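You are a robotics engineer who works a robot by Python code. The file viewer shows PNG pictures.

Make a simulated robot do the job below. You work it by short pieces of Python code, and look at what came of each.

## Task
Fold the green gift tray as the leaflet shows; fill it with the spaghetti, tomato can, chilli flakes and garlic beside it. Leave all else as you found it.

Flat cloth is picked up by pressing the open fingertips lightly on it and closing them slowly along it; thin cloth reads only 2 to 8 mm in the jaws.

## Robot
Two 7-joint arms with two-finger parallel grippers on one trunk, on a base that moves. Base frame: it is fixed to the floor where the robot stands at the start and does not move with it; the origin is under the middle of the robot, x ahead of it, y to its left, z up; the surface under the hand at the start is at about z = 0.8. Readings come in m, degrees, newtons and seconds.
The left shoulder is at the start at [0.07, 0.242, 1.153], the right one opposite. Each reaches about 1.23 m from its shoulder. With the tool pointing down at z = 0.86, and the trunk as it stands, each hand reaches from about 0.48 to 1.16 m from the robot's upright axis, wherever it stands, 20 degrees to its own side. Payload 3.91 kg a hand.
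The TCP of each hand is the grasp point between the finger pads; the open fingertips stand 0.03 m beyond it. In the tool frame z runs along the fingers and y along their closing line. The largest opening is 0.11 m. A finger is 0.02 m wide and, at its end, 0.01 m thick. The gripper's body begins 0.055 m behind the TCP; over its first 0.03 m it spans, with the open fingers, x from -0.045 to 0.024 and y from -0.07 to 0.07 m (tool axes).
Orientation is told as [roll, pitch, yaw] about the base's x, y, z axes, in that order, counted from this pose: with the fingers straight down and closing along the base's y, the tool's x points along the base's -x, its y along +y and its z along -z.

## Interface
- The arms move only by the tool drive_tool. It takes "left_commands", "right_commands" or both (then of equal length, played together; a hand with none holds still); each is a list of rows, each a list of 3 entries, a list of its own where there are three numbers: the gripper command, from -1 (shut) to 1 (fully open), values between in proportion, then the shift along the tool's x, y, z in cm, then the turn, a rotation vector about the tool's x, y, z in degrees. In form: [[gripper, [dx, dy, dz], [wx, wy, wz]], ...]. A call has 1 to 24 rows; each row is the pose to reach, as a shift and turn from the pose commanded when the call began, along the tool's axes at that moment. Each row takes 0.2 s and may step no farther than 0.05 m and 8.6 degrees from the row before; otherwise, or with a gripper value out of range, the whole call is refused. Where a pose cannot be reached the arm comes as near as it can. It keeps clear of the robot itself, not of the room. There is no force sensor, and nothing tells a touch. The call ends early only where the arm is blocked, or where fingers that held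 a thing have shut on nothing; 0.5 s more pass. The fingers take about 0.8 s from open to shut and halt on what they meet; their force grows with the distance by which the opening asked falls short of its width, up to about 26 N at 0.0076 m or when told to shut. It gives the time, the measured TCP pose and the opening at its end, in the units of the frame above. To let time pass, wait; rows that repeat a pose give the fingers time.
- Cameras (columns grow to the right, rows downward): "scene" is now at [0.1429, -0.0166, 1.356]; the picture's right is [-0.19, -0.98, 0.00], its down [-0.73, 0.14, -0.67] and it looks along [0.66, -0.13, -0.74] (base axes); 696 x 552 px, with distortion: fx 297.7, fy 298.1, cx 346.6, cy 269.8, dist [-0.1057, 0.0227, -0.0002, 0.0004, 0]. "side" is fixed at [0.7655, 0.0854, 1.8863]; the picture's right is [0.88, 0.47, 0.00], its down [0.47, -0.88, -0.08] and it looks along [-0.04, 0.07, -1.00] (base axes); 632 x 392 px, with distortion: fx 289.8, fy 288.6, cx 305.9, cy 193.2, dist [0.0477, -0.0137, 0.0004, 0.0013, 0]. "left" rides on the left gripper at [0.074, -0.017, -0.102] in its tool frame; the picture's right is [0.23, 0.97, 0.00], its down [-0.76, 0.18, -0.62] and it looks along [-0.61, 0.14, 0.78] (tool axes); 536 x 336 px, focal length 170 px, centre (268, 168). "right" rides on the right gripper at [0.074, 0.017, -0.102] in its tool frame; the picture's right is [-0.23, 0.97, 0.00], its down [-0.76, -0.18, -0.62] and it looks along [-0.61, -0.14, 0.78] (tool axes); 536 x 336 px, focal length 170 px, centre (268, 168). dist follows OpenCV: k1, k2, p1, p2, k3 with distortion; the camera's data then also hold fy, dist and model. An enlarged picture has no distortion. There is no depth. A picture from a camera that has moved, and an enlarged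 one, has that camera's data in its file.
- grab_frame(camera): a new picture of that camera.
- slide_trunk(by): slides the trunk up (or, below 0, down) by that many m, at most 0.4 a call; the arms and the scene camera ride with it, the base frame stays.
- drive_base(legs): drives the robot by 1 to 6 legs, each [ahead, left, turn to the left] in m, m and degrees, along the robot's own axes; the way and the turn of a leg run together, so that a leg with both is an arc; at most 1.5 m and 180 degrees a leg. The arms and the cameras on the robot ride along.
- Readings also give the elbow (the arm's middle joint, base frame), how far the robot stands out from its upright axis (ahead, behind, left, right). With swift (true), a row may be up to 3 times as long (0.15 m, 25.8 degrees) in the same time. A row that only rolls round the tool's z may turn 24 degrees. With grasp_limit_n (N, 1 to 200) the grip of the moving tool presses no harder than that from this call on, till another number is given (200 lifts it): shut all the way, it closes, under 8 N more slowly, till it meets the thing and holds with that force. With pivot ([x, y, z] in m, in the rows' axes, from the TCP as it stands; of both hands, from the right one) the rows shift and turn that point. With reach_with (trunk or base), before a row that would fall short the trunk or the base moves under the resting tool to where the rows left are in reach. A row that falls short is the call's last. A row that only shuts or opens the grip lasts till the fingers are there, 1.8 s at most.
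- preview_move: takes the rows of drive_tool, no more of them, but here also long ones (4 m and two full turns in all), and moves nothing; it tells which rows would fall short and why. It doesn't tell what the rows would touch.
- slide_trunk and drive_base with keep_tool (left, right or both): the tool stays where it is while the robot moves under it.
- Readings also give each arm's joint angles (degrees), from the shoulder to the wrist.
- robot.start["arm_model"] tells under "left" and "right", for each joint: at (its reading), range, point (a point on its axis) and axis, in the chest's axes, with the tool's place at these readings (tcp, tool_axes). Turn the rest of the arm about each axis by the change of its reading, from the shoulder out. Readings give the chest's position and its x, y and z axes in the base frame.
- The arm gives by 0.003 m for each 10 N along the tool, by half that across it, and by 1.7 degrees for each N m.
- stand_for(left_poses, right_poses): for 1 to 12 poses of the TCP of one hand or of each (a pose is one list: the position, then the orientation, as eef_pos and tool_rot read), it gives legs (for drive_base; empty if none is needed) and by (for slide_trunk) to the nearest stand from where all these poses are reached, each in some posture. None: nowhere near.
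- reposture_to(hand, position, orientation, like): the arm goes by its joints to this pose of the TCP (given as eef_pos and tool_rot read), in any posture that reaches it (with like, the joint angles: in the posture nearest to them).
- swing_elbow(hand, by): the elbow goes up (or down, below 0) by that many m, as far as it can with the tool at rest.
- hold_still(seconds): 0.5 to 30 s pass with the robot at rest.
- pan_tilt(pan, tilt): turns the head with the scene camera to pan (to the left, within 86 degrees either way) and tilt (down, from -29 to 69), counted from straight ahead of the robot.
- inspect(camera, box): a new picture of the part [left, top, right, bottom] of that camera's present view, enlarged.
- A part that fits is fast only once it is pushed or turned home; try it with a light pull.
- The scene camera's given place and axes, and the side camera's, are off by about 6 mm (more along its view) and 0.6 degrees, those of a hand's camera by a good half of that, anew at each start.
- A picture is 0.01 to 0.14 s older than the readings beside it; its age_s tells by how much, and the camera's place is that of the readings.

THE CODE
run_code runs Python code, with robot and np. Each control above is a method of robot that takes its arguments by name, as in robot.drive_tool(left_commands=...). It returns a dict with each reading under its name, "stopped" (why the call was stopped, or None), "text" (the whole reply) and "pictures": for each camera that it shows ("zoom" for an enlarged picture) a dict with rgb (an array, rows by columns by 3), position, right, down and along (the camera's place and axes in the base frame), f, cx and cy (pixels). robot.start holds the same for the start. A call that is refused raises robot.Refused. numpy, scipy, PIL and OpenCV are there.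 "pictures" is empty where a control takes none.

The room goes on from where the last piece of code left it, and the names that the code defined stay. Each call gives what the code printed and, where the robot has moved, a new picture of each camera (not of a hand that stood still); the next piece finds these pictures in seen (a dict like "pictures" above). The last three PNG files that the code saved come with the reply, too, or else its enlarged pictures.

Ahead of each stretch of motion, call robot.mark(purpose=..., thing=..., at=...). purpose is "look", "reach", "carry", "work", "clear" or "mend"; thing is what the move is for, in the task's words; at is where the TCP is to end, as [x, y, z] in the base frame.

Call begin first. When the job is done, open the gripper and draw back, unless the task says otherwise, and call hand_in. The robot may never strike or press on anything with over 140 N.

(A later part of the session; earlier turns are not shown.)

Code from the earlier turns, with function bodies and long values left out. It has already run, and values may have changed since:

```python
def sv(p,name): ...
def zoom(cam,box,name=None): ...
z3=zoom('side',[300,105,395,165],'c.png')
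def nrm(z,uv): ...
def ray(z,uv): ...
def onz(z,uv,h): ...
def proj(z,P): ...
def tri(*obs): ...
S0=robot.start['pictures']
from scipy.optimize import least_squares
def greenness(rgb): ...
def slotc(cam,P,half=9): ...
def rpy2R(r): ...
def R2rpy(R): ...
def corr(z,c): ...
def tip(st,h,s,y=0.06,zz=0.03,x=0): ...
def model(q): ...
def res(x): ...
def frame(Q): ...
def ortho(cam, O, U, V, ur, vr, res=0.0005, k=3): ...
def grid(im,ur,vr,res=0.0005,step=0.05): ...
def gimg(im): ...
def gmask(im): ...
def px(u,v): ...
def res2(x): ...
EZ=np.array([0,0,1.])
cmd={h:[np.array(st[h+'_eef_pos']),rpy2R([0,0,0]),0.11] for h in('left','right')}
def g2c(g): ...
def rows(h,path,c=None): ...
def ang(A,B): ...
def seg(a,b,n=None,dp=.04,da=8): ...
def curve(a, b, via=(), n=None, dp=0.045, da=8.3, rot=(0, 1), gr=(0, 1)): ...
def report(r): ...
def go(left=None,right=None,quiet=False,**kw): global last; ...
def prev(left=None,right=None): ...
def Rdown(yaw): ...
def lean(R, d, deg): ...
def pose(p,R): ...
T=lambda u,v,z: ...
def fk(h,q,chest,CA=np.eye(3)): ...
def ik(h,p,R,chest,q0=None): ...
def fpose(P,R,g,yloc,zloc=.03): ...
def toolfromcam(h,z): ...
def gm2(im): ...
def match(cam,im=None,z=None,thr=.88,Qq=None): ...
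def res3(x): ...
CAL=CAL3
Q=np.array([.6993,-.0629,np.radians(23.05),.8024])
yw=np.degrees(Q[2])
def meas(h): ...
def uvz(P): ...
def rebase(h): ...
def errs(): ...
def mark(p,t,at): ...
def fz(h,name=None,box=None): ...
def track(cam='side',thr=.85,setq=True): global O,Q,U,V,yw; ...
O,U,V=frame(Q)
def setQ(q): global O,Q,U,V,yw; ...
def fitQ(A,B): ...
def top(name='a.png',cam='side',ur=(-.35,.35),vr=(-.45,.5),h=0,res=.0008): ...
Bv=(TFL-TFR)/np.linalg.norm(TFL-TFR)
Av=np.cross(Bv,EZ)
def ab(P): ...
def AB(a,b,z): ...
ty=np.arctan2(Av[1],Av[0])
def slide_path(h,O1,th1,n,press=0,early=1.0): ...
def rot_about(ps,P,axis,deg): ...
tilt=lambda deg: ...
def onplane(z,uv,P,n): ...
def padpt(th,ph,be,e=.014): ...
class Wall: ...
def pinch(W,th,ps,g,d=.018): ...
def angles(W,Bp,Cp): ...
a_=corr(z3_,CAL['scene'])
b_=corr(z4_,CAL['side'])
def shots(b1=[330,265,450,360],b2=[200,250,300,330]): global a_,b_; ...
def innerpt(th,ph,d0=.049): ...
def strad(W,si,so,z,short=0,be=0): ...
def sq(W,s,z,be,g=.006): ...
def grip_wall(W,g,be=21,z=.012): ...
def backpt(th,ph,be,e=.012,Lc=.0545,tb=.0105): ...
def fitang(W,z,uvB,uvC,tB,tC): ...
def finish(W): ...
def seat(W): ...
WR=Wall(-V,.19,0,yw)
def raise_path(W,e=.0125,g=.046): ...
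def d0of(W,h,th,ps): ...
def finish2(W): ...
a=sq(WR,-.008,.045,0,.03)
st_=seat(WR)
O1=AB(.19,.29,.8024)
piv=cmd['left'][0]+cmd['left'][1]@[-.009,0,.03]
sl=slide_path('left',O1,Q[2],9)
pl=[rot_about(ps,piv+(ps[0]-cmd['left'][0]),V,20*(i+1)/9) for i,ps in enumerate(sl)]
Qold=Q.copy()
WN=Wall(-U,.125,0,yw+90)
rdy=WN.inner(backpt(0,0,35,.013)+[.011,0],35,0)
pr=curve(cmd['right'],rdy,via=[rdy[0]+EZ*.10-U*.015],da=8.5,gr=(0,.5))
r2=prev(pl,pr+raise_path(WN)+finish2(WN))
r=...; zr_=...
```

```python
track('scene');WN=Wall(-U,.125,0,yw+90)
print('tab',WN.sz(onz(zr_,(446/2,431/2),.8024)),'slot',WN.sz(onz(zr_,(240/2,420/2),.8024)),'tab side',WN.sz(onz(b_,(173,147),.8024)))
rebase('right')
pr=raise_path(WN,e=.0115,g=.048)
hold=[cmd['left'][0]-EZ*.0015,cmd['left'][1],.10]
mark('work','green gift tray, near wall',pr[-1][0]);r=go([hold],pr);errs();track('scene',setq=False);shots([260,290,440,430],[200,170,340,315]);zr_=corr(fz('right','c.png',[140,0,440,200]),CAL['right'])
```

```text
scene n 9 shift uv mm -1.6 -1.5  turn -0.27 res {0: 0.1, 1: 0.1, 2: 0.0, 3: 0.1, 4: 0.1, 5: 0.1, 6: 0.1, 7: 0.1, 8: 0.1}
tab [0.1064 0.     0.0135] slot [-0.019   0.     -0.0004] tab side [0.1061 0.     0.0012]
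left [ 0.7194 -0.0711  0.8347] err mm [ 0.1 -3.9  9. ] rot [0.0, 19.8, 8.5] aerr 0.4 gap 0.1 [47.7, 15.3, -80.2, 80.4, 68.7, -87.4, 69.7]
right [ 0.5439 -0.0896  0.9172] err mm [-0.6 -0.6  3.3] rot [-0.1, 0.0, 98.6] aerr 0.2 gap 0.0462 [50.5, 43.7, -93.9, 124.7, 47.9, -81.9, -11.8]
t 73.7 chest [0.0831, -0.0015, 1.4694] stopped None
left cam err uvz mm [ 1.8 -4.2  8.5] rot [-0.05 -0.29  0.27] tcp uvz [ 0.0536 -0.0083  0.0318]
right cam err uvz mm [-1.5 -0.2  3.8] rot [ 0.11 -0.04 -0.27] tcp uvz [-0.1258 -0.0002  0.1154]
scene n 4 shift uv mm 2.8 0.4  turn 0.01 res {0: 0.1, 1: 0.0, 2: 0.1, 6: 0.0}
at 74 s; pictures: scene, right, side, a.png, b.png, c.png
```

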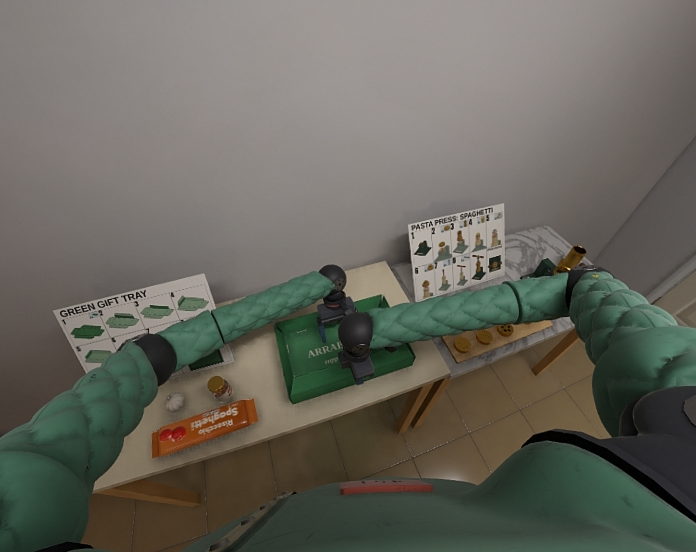

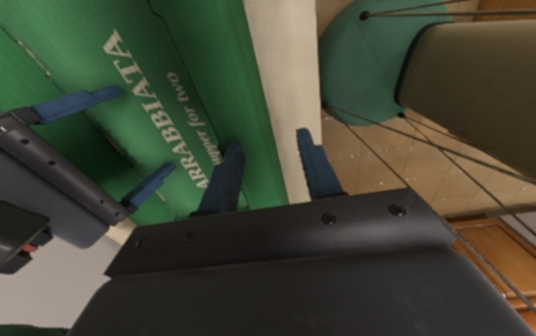

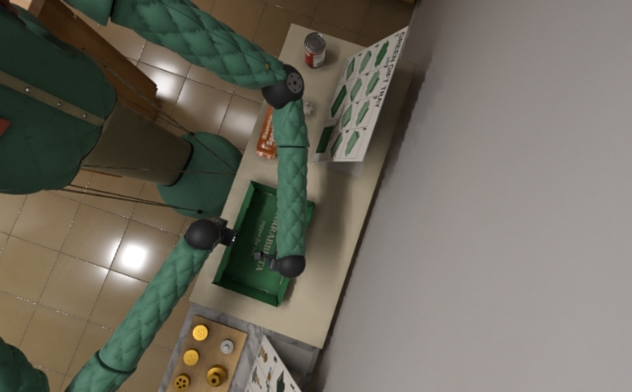

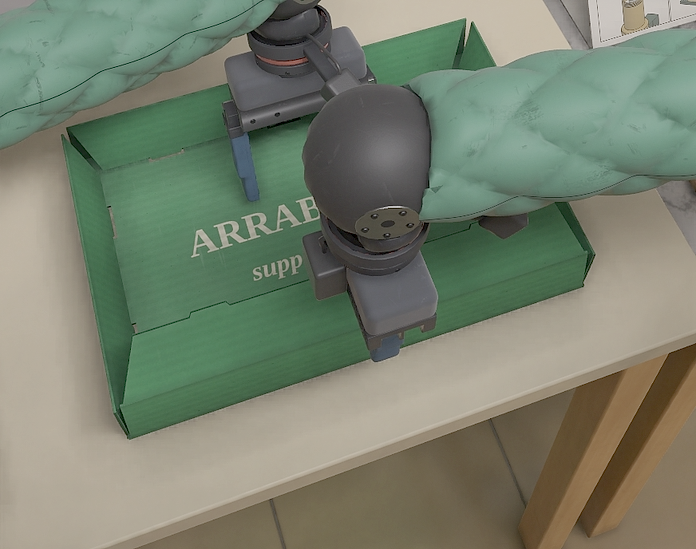

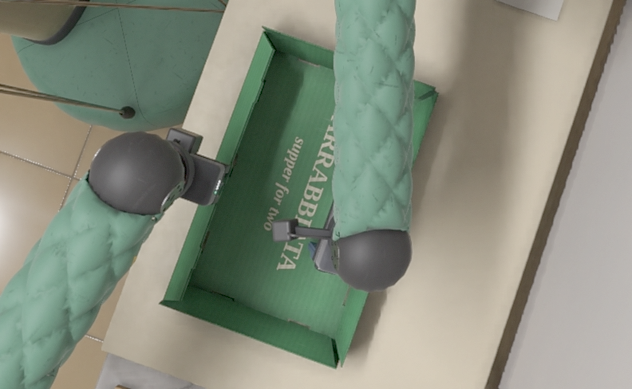

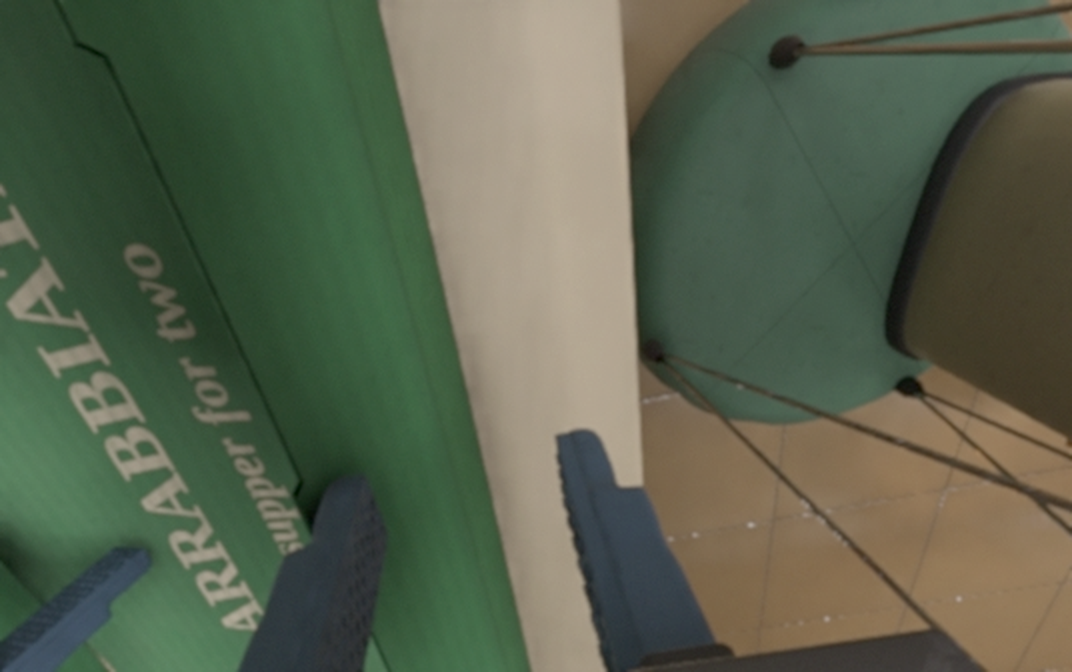

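```python
track('side');WN=Wall(-U,.125,0,yw+90)
C_,e=tri((a_,(132,334)),(b_,(274,52)));print('C',WN.sz(C_),e)
p,R=meas('right');print('pad edge',WN.sz(p+R@[0,-.0238,.03]))
for nm,uv,h_ in(('tab',(294,497),.093),('tabroot',(301,482),.090),('B',(458,370),.048),('pad',(366,477),.0854),('back',(326,486),.089)):print(nm,WN.sz(onz(zr_,np.array(uv)/2,.8024+h_)))
print('tabroot3',WN.sz(onplane(zr_,np.array((106,57))/2,T(0,-.095,0),V)))
fz('right','a.png',[200,110,290,175]);shots([275,365,325,412],[205,265,255,300])
fz('right','c.png',[200,110,290,175]);
```

```text
side n 6 shift uv mm 2.2 0.0  turn -0.04 res {1: 0.2, 2: 0.0, 3: 0.2, 5: 0.2, 6: 0.1, 7: 0.1}
C [-0.0377  0.088  -0.1653] [0.0015936755211023274, 0.0015936755211022864]
pad edge [-0.0209  0.0854  0.0002]
tab [-0.0379  0.093   0.0112]
tabroot [-0.0359  0.09    0.0133]
B [0.0042 0.048  0.0172]
pad [-0.0212  0.0854  0.0088]
back [-0.0307  0.089   0.0104]
tabroot3 [-0.0388  0.0829  0.095 ]
at 74 s; pictures: a.png, b.png, c.png
```

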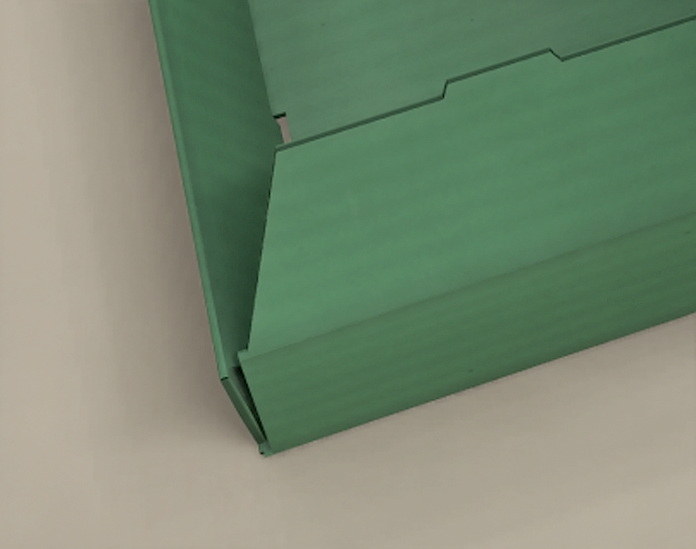

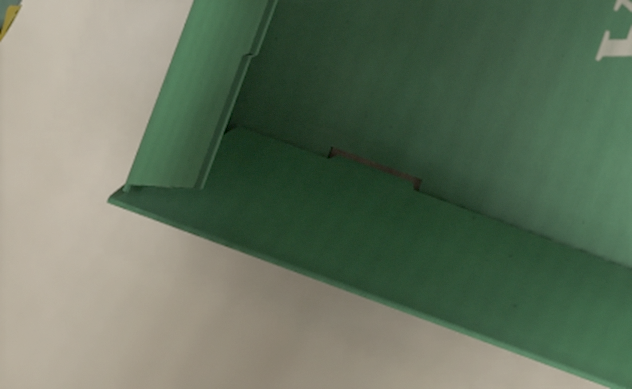

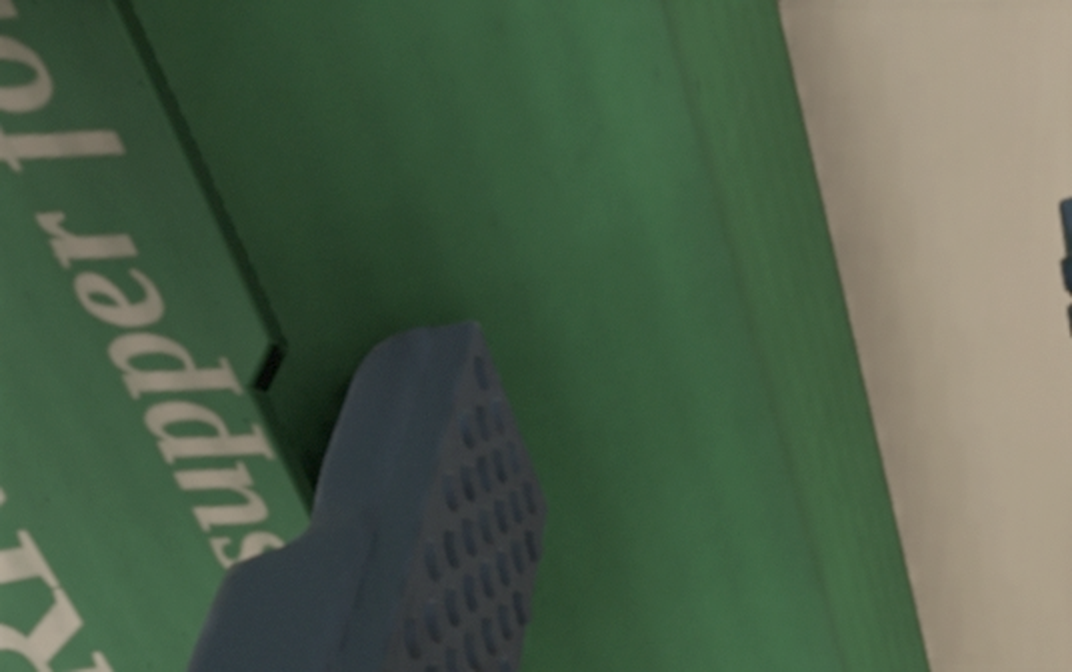

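```python
d0=d0of(WN,'right',96,127);print(d0)
pr=[WN.inner(innerpt(t,p,d0-.0015)+[o,-.004],0,.047) for t,p,o in((96,42,-.002),(96,55,-.002),(96,68,-.001),(95,82,0),(93,98,.001))]
r=go(right=pr);errs();track('side');WN=Wall(-U,.125,0,yw+90);shots([260,290,440,430],[200,170,340,315]);zr_=corr(fz('right','c.png',[140,0,440,200]),CAL['right'])
p,R=meas('right');print('pad edge',WN.sz(p+R@[0,-.024,.03]))
```

```text
dc 0.04587060775817733 normal 0.008108232046788068
0.04877658096274789
left [ 0.7195 -0.0711  0.8347] err mm [ 0.2 -3.9  9. ] rot [0.0, 19.9, 8.5] aerr 0.3 gap 0.1 [47.7, 15.3, -80.2, 80.5, 68.7, -87.4, 69.8]
right [ 0.5602 -0.0878  0.8767] err mm [ 2.6 -0.9  5. ] rot [-0.9, 0.1, 98.6] aerr 0.9 gap 0.048 [48.9, 42.3, -94.4, 119.8, 45.7, -78.8, -13.6]
t 75.2 chest [0.0842, -0.0007, 1.4725] stopped None
left cam err uvz mm [ 1.9 -4.3  8.5] rot [-0.05 -0.25  0.27] tcp uvz [ 0.0515 -0.0084  0.0318]
right cam err uvz mm [2.3 0.3 2.7] rot [ 0.84  0.06 -0.2 ] tcp uvz [-0.111   0.0003  0.072 ]
side n 6 shift uv mm 0.0 0.0  turn -0.00 res {1: 0.2, 2: 0.0, 3: 0.1, 5: 0.2, 6: 0.1, 7: 0.1}
pad edge [-0.0385  0.0423 -0.0004]
at 75 s; pictures: scene, right, side, a.png, b.png, c.png
```

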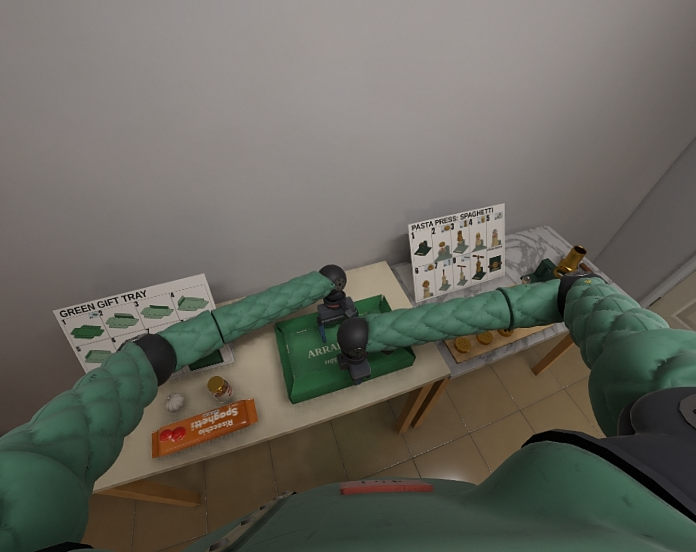

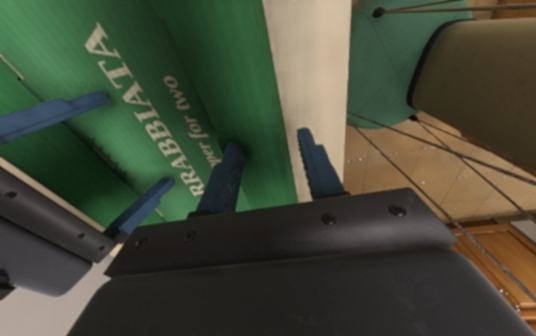

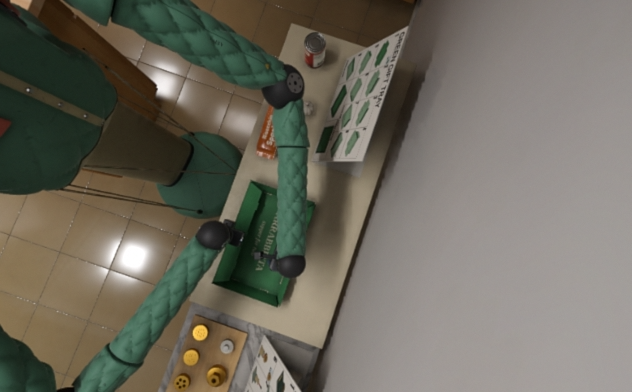

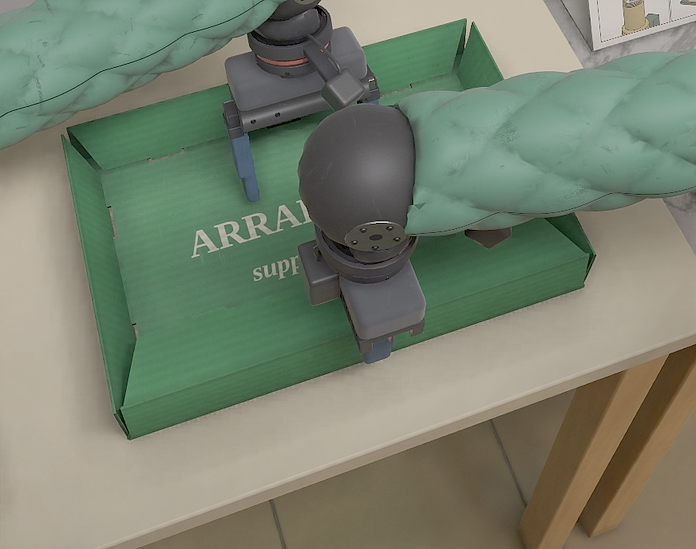

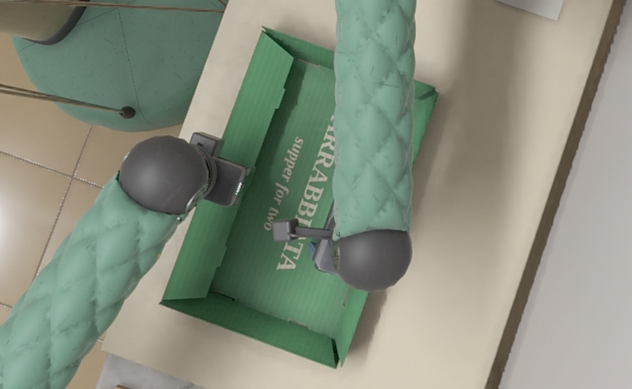

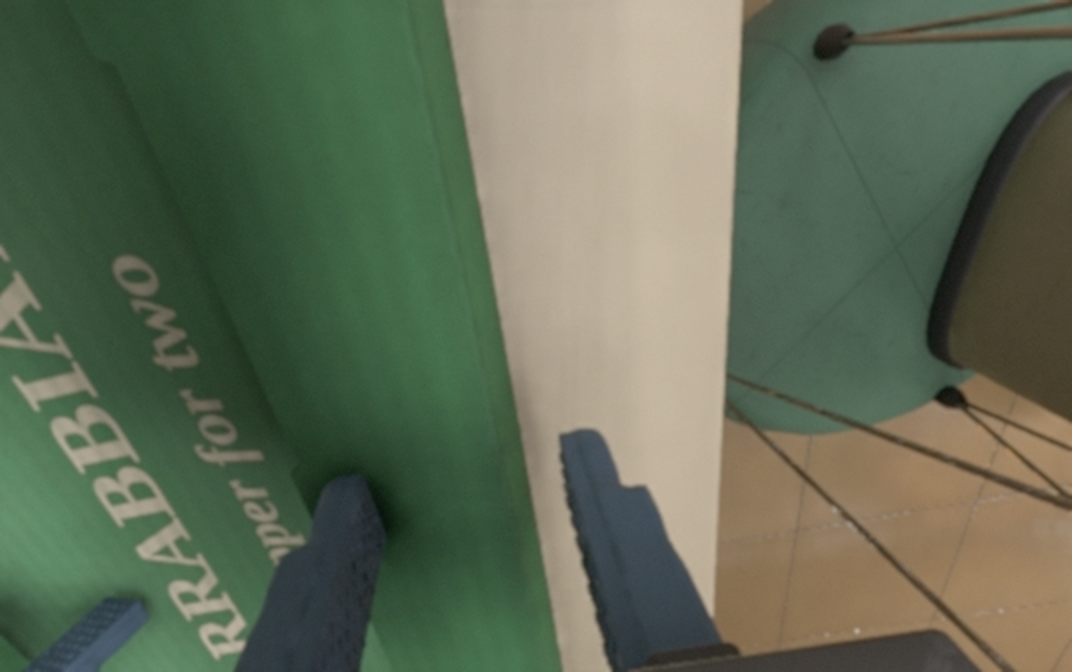

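```python
W=WN;pr=[strad(W,-.0335,.004,.030,.001),strad(W,-.0295,.003,.0225,.003),strad(W,-.0245,.004,.0145,.0045),strad(W,-.0195,.005,.008,.0055,2),sq(W,-.0055,.010,4.5),sq(W,-.0045,.011,7)]
mark('work','green gift tray, near wall',pr[-1][0])
r=go(right=pr);errs();shots([260,290,440,430],[200,170,340,315]);fz('left','c.png',[0,0,536,336]);
```

```text
left [ 0.7195 -0.0711  0.8347] err mm [ 0.2 -3.9  9. ] rot [0.0, 19.9, 8.5] aerr 0.3 gap 0.1 [47.7, 15.3, -80.2, 80.4, 68.8, -87.4, 69.7]
right [ 0.5473 -0.0888  0.8474] err mm [ 0.5 -0.3  4.2] rot [-7.0, -0.1, 98.4] aerr 0.1 gap 0.0145 [45.7, 42.7, -95.8, 120.0, 35.4, -76.1, -10.6]
t 76.9 chest [0.0829, -0.0008, 1.4715] stopped None
left cam err uvz mm [ 1.9 -4.3  8.5] rot [-0.05 -0.23  0.27] tcp uvz [ 0.0514 -0.0084  0.0318]
right cam err uvz mm [-1.1  0.4  6. ] rot [ 0.09 -0.29 -0.07] tcp uvz [-0.1252  0.0004  0.0467]
at 77 s; pictures: scene, right, side, a.png, b.png, c.png
```

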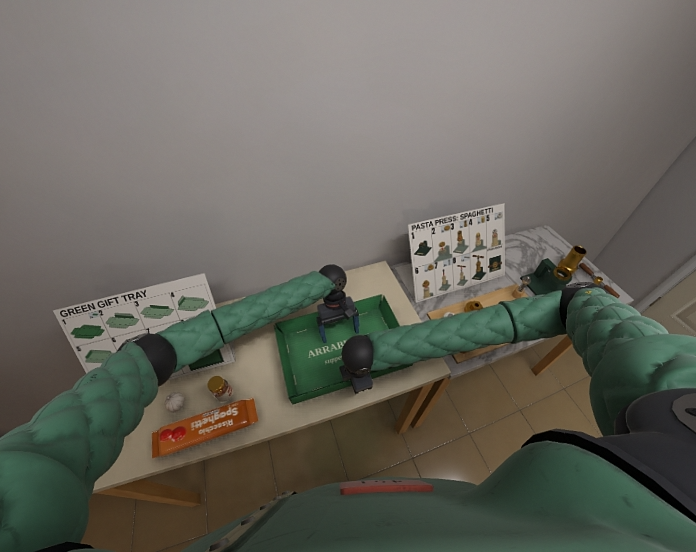

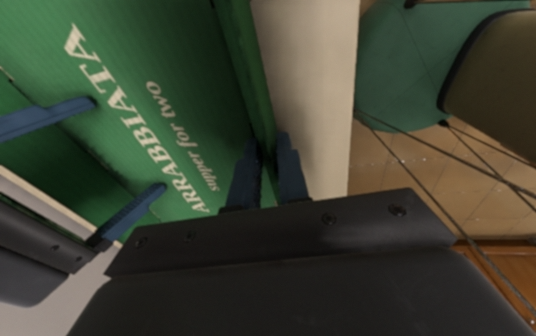

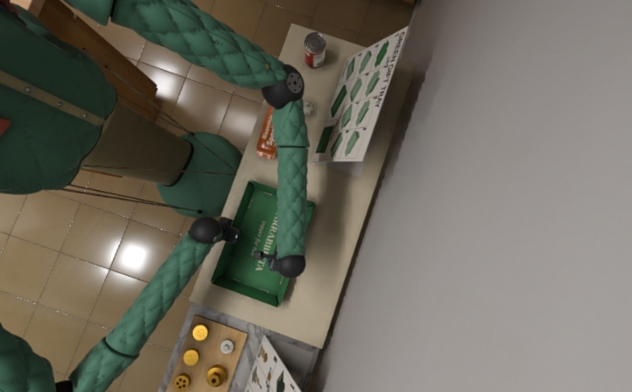

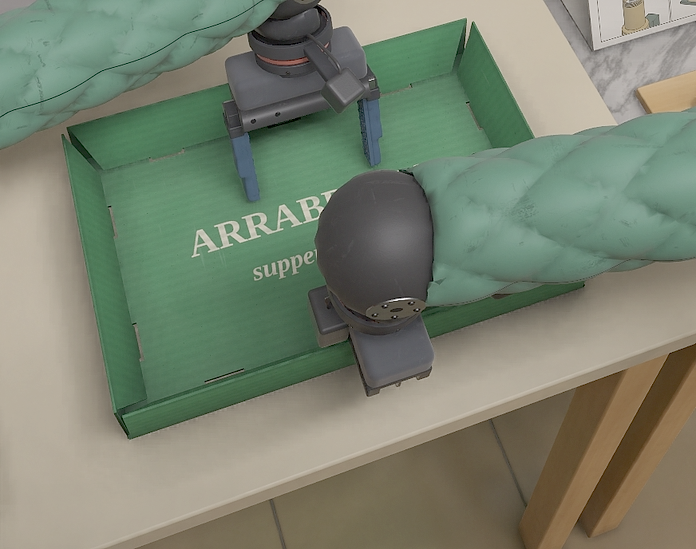

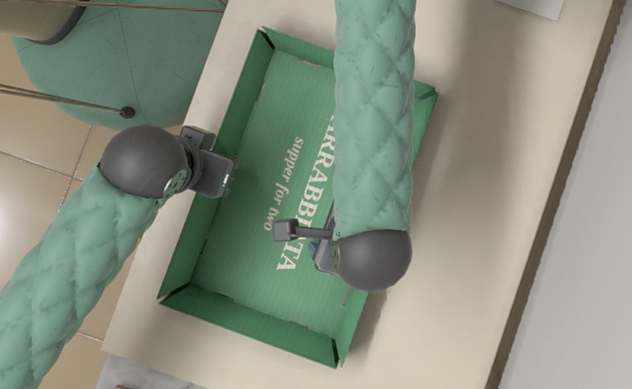

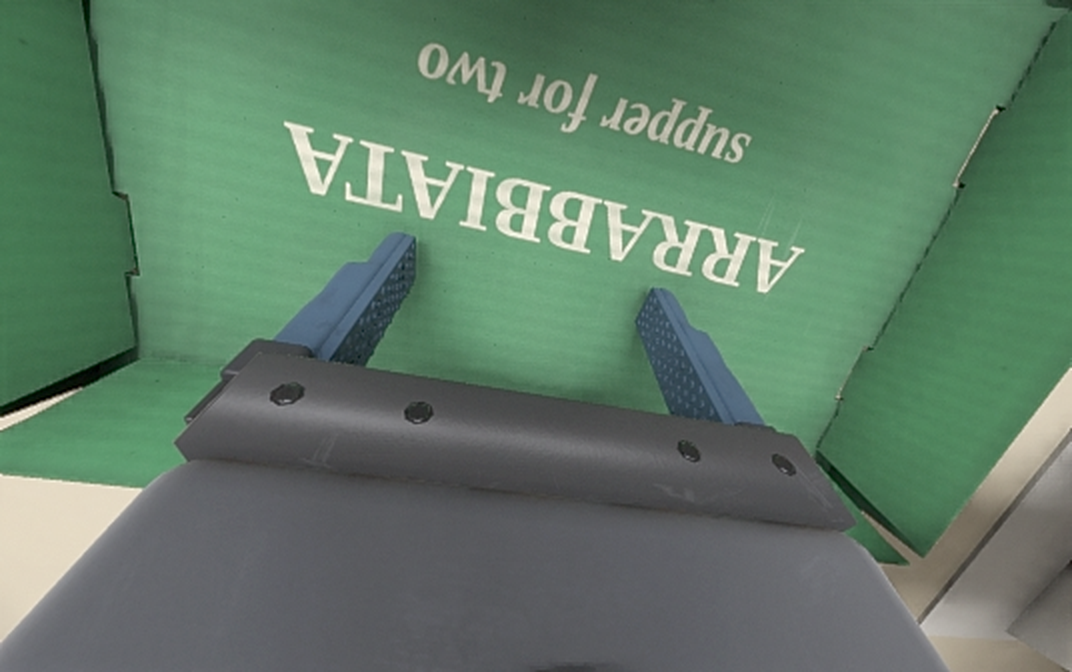

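```python
g1=corr(zoom('scene',[140,365,270,468],'a.png'),CAL['scene'])
g2=corr(zoom('side',[275,20,365,76],'b.png'),CAL['side'])
# top view of the goods from the start picture's camera is fixed, so old side views still hold
g3=corr(zoom('side',[235,85,355,165],'c.png'),CAL['side'])
```

```text
at 77 s; pictures: a.png, b.png, c.png
```

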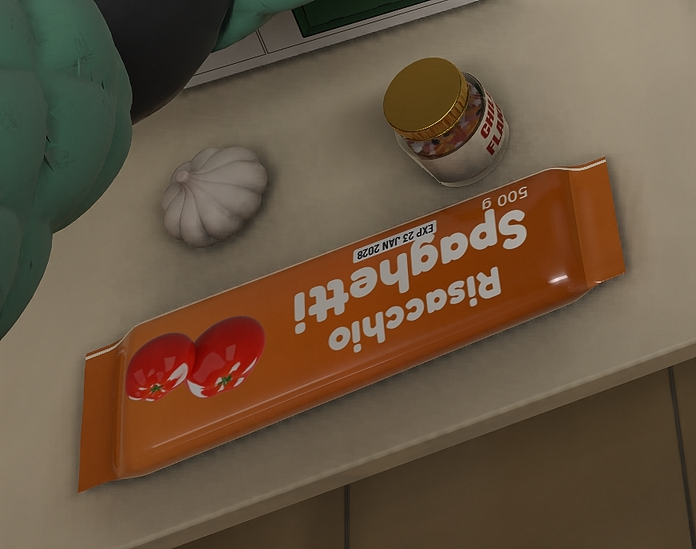

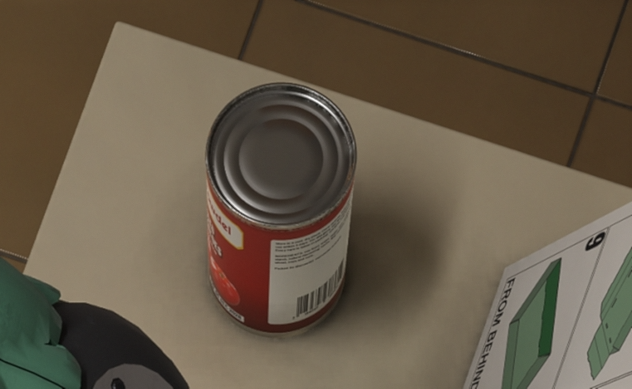

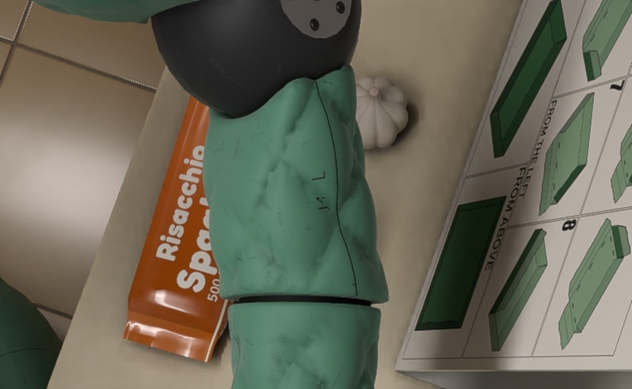

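```python
ZT=.7998
P,e=tri((g1,(625,273)),(g3,(124,338)));print('spag corner',ab(P),e)
SP=np.array([onz(g1,p,.811) for p in((625,273),(606,158),(85,355),(79,492))]);print([ab(p) for p in SP])
print('garlic tip',ab(tri((g1,(182,177)),(g3,(374,90)))[0]),'garlic mid',ab(tri((g1,(214,197)),(g3,(374,112)))[0]))
print('garlic extents',[ab(onz(g1,p,.822)) for p in((161,205),(267,180),(225,146),(200,248))])
jt=corr(zoom('side',[190,140,310,220]),CAL['side'])
print('jar lid',[ab(tri((g1,(424,94)),(corr(S0['side'],CAL['side']),(289.5,137.5)),(corr(S0['left'],CAL['left']),(354,59)),(corr(S0['scene'],CAL['scene']),(159,293)))[0])])
for h_ in(.868,):print('lid ext',[ab(onz(g1,p,h_)) for p in((384,105),(463,82),(435,58),(412,132))])
print('jar base',[ab(onz(g1,p,ZT+.003)) for p in((455,187),(490,172),(508,140))])
def circ(Ps):
    Ps=np.array(Ps)[:,:2];s=least_squares(lambda c:np.linalg.norm(Ps-c[:2],axis=1)-c[2],np.r_[Ps.mean(0),.03]);return s.x
print('can base',circ([ab(onz(g2,p,ZT)) for p in((211,283),(230,320),(278,338),(325,319),(345,280))]))
for h_ in(.90,.91,.92):print('can top',h_,circ([ab(onz(g2,p,h_)) for p in((206,156),(282,83),(357,155),(281,229),(228,104),(335,207))]))
print('leaflet top corners',[ab(onz(corr(z3,CAL['side']),(412,365),h_)) for h_ in(1.0,1.05)],ab(onz(corr(z3,CAL['side']),(82,362),ZT)),ab(onz(g3,(396,371),ZT)))
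print('tray',ab(O),yw)
sv(g2,'a.png')
```

```text
spag corner [0.0488 0.5808 0.8092] [6.598671234193091e-06, 6.598671234222379e-06]
[array([0.0482, 0.5804, 0.811 ]), array([0.1177, 0.583 , 0.811 ]), array([0.1056, 0.8739, 0.811 ]), array([0.0359, 0.8689, 0.811 ])]
garlic tip [0.1733 0.8126 0.8477] garlic mid [0.1737 0.8109 0.8093]
garlic extents [array([0.1731, 0.835 , 0.822 ]), array([0.1675, 0.7758, 0.822 ]), array([0.1973, 0.8009, 0.822 ]), array([0.1397, 0.8114, 0.822 ])]
jar lid [array([0.1574, 0.6652, 0.8859])]
lid ext [array([0.1677, 0.6927, 0.868 ]), array([0.1664, 0.6478, 0.868 ]), array([0.1872, 0.663 , 0.868 ]), array([0.1459, 0.6775, 0.868 ])]
jar base [array([0.1343, 0.6743, 0.8028]), array([0.1364, 0.6534, 0.8028]), array([0.1526, 0.6414, 0.8028])]
can base [0.1384 1.0039 0.037 ]
can top 0.9 [0.1367 1.0087 0.0379]
can top 0.91 [0.1385 1.0028 0.0375]
can top 0.92 [0.1403 0.9968 0.0371]
leaflet top corners [array([0.4121, 0.6378, 1.    ]), array([0.4064, 0.6258, 1.05  ])] [0.2531 0.626  0.7998] [0.2546 0.625  0.7998]
tray [0.1906 0.2885 0.8024] 8.412701862232469
at 77 s; pictures: a.png
```

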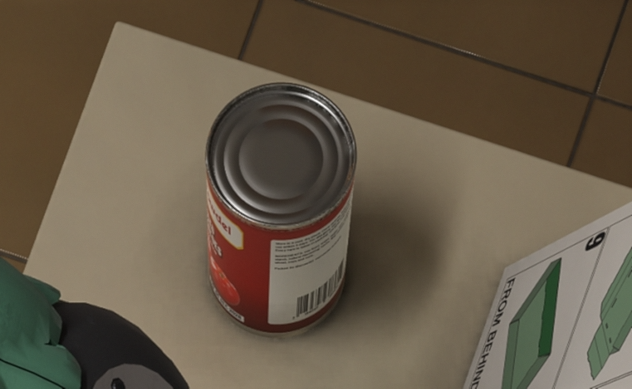

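```python
tyd=np.degrees(ty)
a=sq(WN,-.008,.05,0,.034);rest=[AB(.03,.0,.98),a[1],.06]
pr=seat(WN)+[a]+curve(a,rest,via=[a[0]+EZ*.08])
cmd['left'][0]=cmd['left'][0]+V*-.003
spg=AB(.077,.7265,ZT+.033);Rs=Rdown(tyd+2.4-90)
up=[cmd['left'][0]+EZ*.03,cmd['left'][1],.10];pre=[spg+EZ*.075,Rs,.10]
pl=[cmd['left']]*3+[up]+curve(up,pre,via=[up[0]+EZ*.13,pre[0]+EZ*.10-Bv*.1,pre[0]+EZ*.07],rot=(0,.9))+[[spg+EZ*d,Rs,.10] for d in(.045,.018,0)]
print([np.round(ab(p+R@[0,0,.03]),3).tolist() for p,R,g in pl[3:]])
r=prev(pl,pr)
if 'every row' in r['text']:
    mark('reach','spaghetti',spg);r=go(pl,pr);errs();track('side');shots([265,285,435,420],[200,170,340,315])
```

```text
[[0.23, 0.281, 0.827], [0.228, 0.286, 0.852], [0.221, 0.303, 0.876], [0.21, 0.328, 0.896], [0.197, 0.36, 0.912], [0.183, 0.396, 0.925], [0.168, 0.434, 0.935], [0.153, 0.474, 0.943], [0.137, 0.515, 0.947], [0.123, 0.556, 0.949], [0.11, 0.596, 0.949], [0.098, 0.635, 0.945], [0.088, 0.67, 0.937], [0.081, 0.7, 0.923], [0.078, 0.721, 0.902], [0.077, 0.727, 0.878], [0.077, 0.727, 0.848], [0.077, 0.727, 0.821], [0.077, 0.727, 0.803]]
every row is in reach
left [0.4854 0.3471 0.832 ] err mm [-1.9  3.3 -0.8] rot [-0.3, 0.1, -78.3] aerr 0.3 gap 0.1007 [44.2, 66.1, -97.5, 121.7, 43.4, -61.4, -10.6]
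right [ 0.5575 -0.3833  0.9809] err mm [ 0.2 -2.4  0.9] rot [0.2, 0.1, 98.5] aerr 0.2 gap 0.0602 [53.6, 77.3, -90.4, 128.6, 59.5, -68.0, -39.5]
t 82.4 chest [0.0826, 0.0006, 1.4704] stopped None
left cam err uvz mm [-0.9  2.2 -1.2] rot [ 0.19  0.1  -0.15] tcp uvz [-0.1207  0.4385  0.0292]
right cam err uvz mm [ 0.8 -0.4  0.5] rot [-0.17  0.07 -0.13] tcp uvz [-0.1557 -0.2912  0.1781]
side n 9 shift uv mm 0.6 0.4  turn -0.04 res {0: 0.2, 1: 0.2, 2: 0.0, 3: 0.1, 4: 0.1, 5: 0.1, 6: 0.1, 7: 0.0, 8: 0.1}
at 82 s; pictures: scene, right, left, side, a.png, b.png
```

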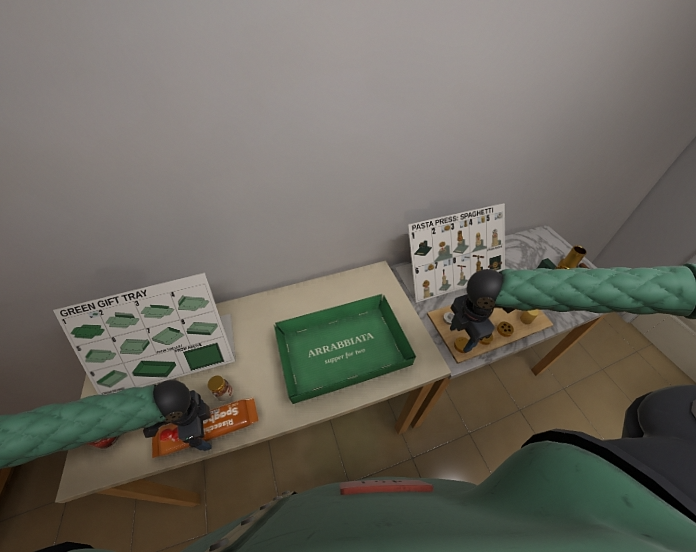

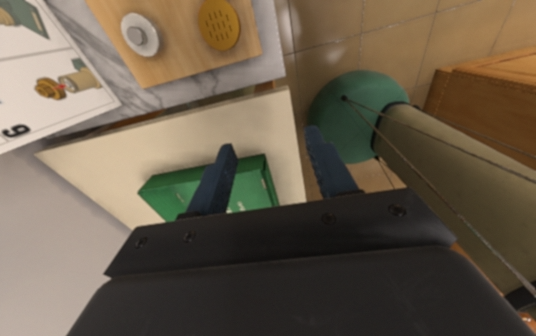

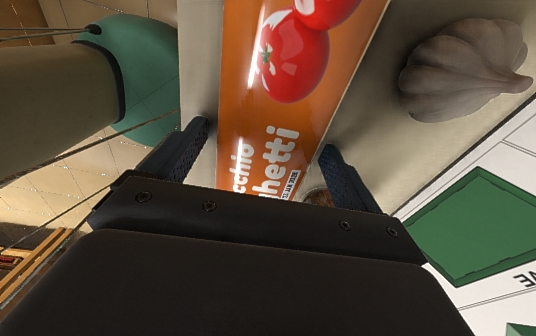

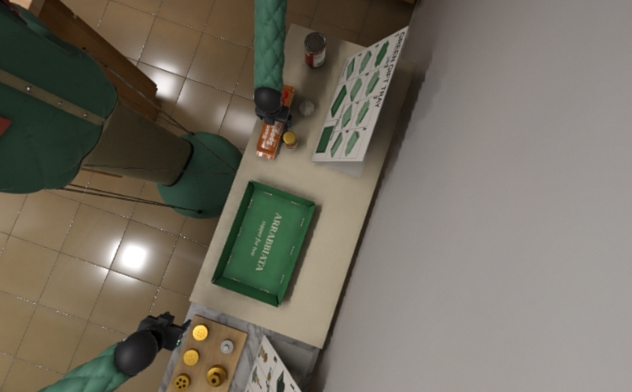

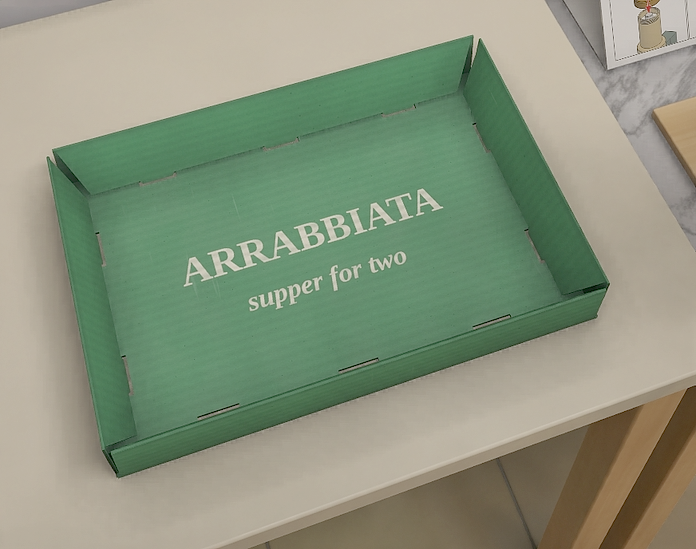

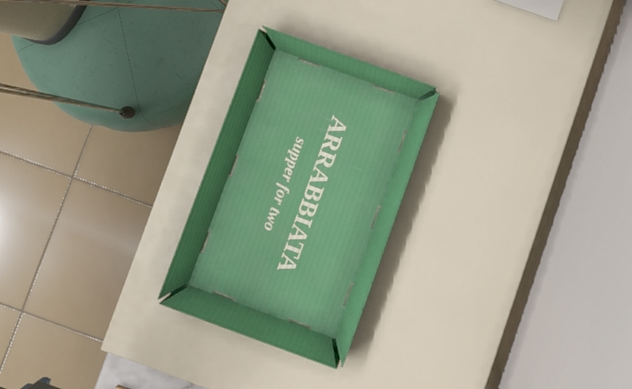

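```python
zl_=corr(seen['left'],CAL['left']);print('garlic tip',ab(tri((g1,(182,177)),(g3,(374,90)),(zl_,(531,81)))[0]),'mid',ab(tri((g1,(214,197)),(zl_,(460,72)))[0]))
rebase('left');p0,R0_,_=cmd['left'];SPOFF=p0-spg
r=go(left=[[p0,R0_,0]],grasp_limit_n=18)
gs=r['left_finger_gap']
if .055<gs<.085:
    mark('carry','spaghetti',T(-.046,0,.033))
    r=go(left=[[p0+EZ*d,R0_,0] for d in(.012,.04,.075)]);shots([120,340,300,480],[225,70,345,175])
```

```text
garlic tip [0.1736 0.814  0.8479] mid [0.1746 0.8128 0.8116]
left [0.4858 0.3469 0.8326] err mm [-0.1  0.7  0.9] rot [0.0, -0.1, -78.3] aerr 0.1 gap 0.077 [44.1, 66.2, -97.4, 121.8, 43.2, -61.3, -10.5]
right [ 0.5574 -0.3832  0.9809] err mm [ 0.1 -2.3  0.9] rot [0.2, 0.1, 98.5] aerr 0.2 gap 0.0602 [53.6, 77.3, -90.4, 128.6, 59.5, -68.0, -39.5]
t 84.2 chest [0.0825, 0.0007, 1.4704] stopped None
left [0.4851 0.3473 0.9056] err mm [-0.8  1.1 -1.1] rot [-0.1, 0.0, -78.3] aerr 0.1 gap 0.077 [48.4, 70.4, -96.4, 128.9, 47.4, -65.8, -11.1]
right [ 0.5578 -0.3831  0.9808] err mm [ 0.5 -2.2  0.8] rot [0.3, 0.1, 98.5] aerr 0.3 gap 0.0602 [53.5, 77.3, -90.5, 128.5, 59.5, -67.9, -39.5]
t 85.4 chest [0.0824, 0.0007, 1.4717] stopped None
at 85 s; pictures: scene, left, side, a.png, b.png
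```

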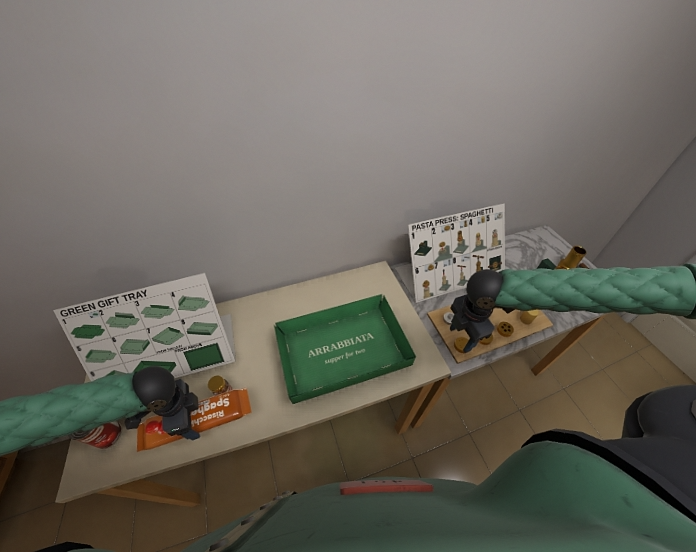

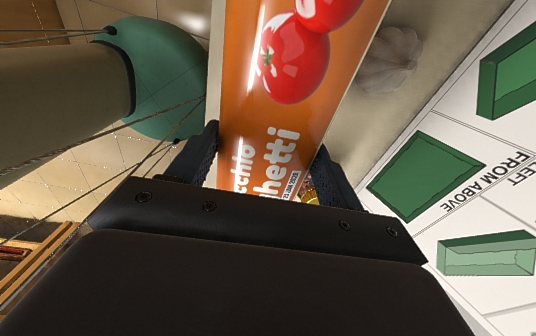

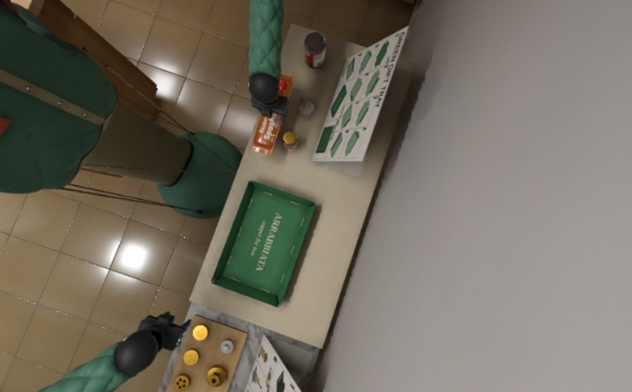

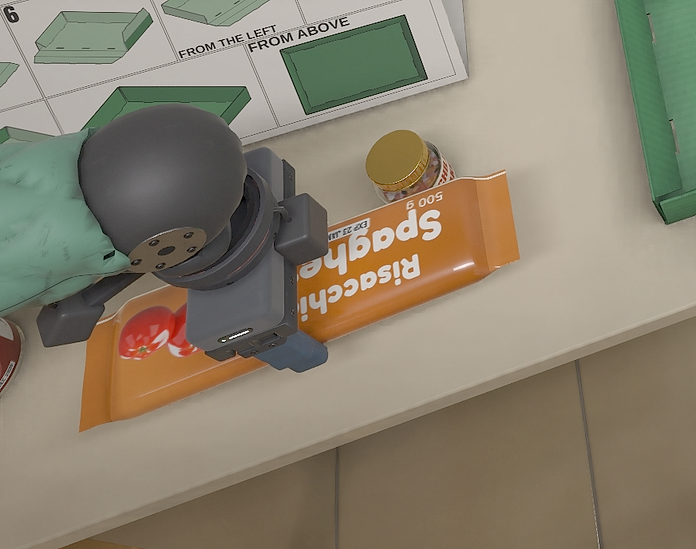

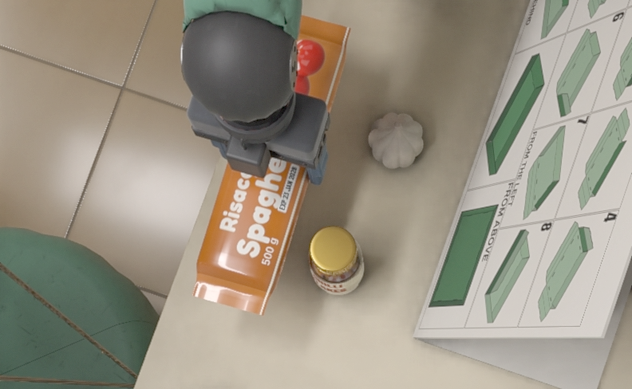

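```python
JAR=tri((a_,(396,156)),(b_,(333,248)));print('jar',ab(JAR[0]),JAR[1]);JAR=JAR[0]
print('lid r',circ([ab(onz(b_,p,JAR[2])) for p in((310,249),(333,227),(357,249),(334,270))]))
print('garlic',circ([ab(onz(b_,p,.821)) for p in((369,140),(396,113),(423,141),(396,169),(378,161),(417,122))]))
print('spag ends',ab(tri((a_,(520,259)),(b_,(194,296)))[0]),ab(tri((a_,(88,327)),(b_,(350,28)))[0]))
tgt=[T(-.043,.002,.0325),Rdown(yw-90),0];pre=[tgt[0]+EZ*.06,tgt[1],0]
pl=curve(cmd['left'],pre,via=[cmd['left'][0]+EZ*.045-Bv*.03,pre[0]+EZ*.05-Av*.05+Bv*.1,pre[0]+EZ*.04],dp=.045)+[[tgt[0]+EZ*d,tgt[1],0] for d in(.038,.018,.005,0)]
print([np.round(ab(p-EZ*.033),3).tolist() for p,R,g in pl])
r=prev(pl)
if 'every row' in r['text']:
    mark('carry','spaghetti',tgt[0]);r=go(pl);shots([265,285,435,420],[200,170,340,315])
```

```text
jar [0.1592 0.6659 0.8835] [0.0006242237469279218, 0.000624223746927984]
lid r [0.1597 0.6662 0.0214]
garlic [0.1742 0.8059 0.0281]
spag ends [0.0502 0.5816 0.8832] [0.1047 0.8746 0.884 ]
[[0.077, 0.709, 0.887], [0.079, 0.68, 0.894], [0.082, 0.645, 0.9], [0.086, 0.608, 0.903], [0.091, 0.567, 0.906], [0.096, 0.525, 0.906], [0.103, 0.483, 0.906], [0.11, 0.441, 0.905], [0.118, 0.401, 0.902], [0.126, 0.364, 0.898], [0.135, 0.331, 0.891], [0.143, 0.304, 0.881], [0.148, 0.292, 0.862], [0.148, 0.292, 0.84], [0.148, 0.292, 0.82], [0.148, 0.292, 0.807], [0.148, 0.292, 0.802]]
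every row is in reach
left [ 0.6283 -0.0739  0.8354] err mm [0.9 0.3 0.5] rot [-0.1, 0.0, -81.7] aerr 0.1 gap 0.077 [50.1, 20.4, -93.8, 99.8, 49.3, -80.1, 0.9]
right [ 0.5571 -0.3837  0.9813] err mm [-0.2 -2.8  1.3] rot [0.2, 0.1, 98.5] aerr 0.2 gap 0.0602 [53.5, 77.3, -90.5, 129.0, 59.1, -68.3, -38.9]
t 89.2 chest [0.0842, -0.0049, 1.4718] stopped None
at 89 s; pictures: scene, left, side, a.png, b.png
```

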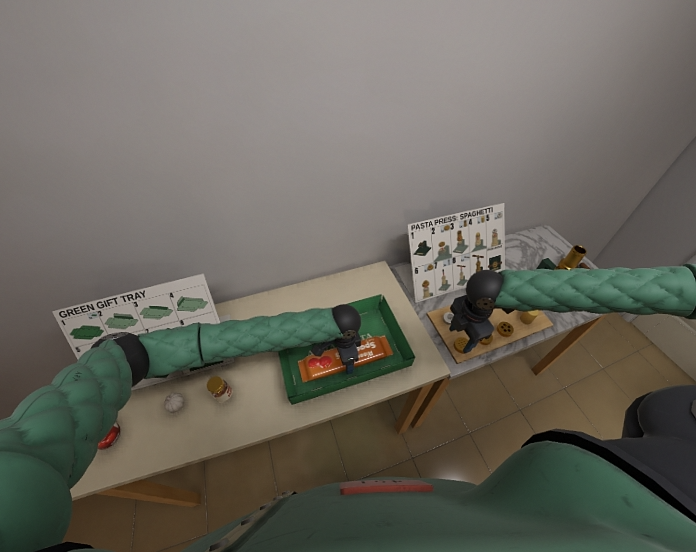

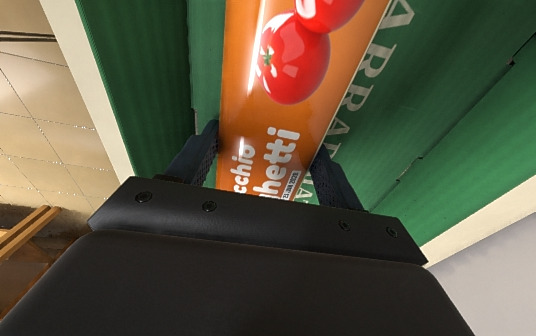

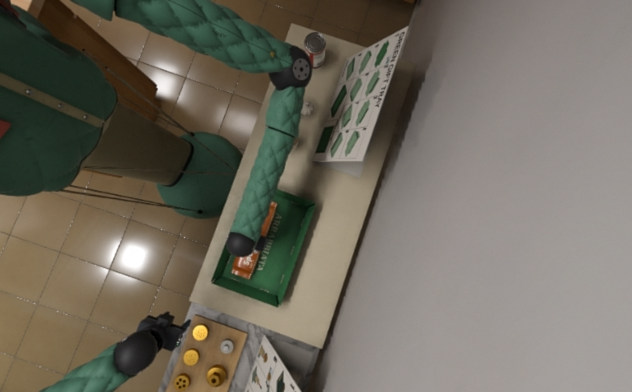

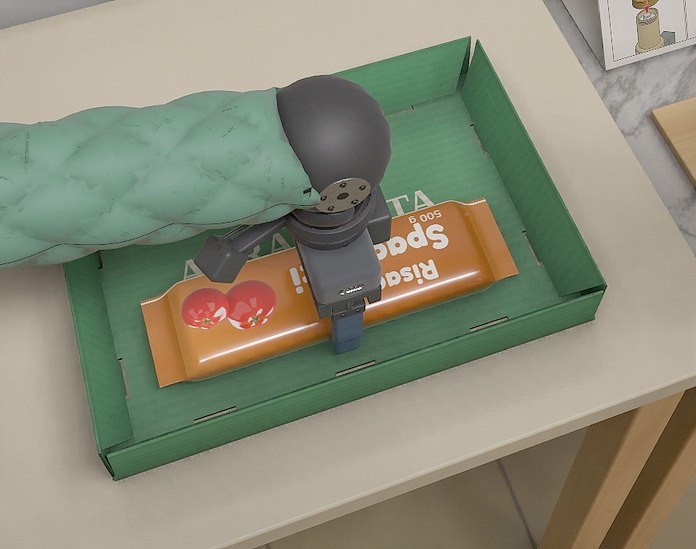

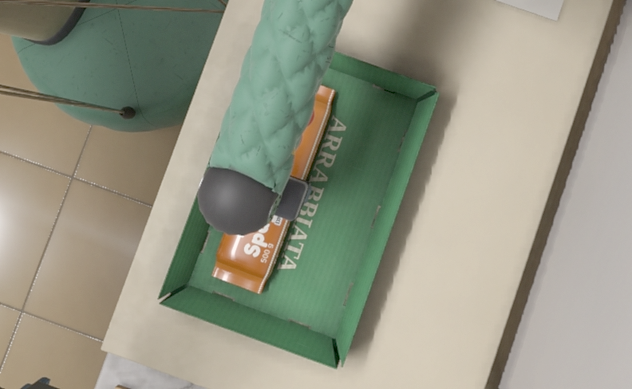

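```python
p0,R0_,_=cmd['left']
CAN=AB(.1385,1.0035,.885);Rc=Rdown(15)
up=[p0+EZ*.04,R0_,.09];pre=[CAN+EZ*.075,Rc,.11]
pl=[[p0,R0_,.09],[p0+EZ*.012,R0_,.09],up]+curve(up,pre,via=[up[0]+EZ*.13,pre[0]+EZ*.04-Bv*.2,pre[0]+EZ*.06],dp=.0495,gr=(.1,.5),rot=(.03,.9))+[[CAN+EZ*d,Rc,.11] for d in(.045,.017,0)]
print(len(pl),[np.round(ab(p-EZ*.03),3).tolist() for p,R,g in pl[2::2]])
r=prev(pl)
if 'every row' in r['text']:
    mark('clear','spaghetti',up[0]);go(pl[:3],quiet=True)
    mark('reach','tomato can',CAN);r=go(pl[3:]);shots([40,360,200,490],[265,15,365,95])
```

```text
25 [[0.148, 0.292, 0.845], [0.148, 0.322, 0.891], [0.147, 0.389, 0.921], [0.145, 0.472, 0.941], [0.144, 0.564, 0.954], [0.142, 0.66, 0.963], [0.141, 0.755, 0.968], [0.14, 0.845, 0.969], [0.139, 0.925, 0.966], [0.139, 0.989, 0.951], [0.138, 1.004, 0.9], [0.138, 1.004, 0.855]]
every row is in reach
left [0.5036 0.6288 0.887 ] err mm [0.  1.8 2. ] rot [-0.1, 0.1, 15.2] aerr 0.2 gap 0.1088 [31.0, 86.5, -76.9, 110.2, 66.9, -48.9, 45.5]
right [ 0.5583 -0.3805  0.9809] err mm [1.  0.4 0.9] rot [0.2, 0.2, 98.5] aerr 0.3 gap 0.0602 [53.5, 77.2, -90.5, 128.5, 59.5, -68.0, -39.4]
t 96.0 chest [0.0812, 0.0018, 1.4727] stopped None
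at 96 s; pictures: scene, left, side, a.png, b.png
```

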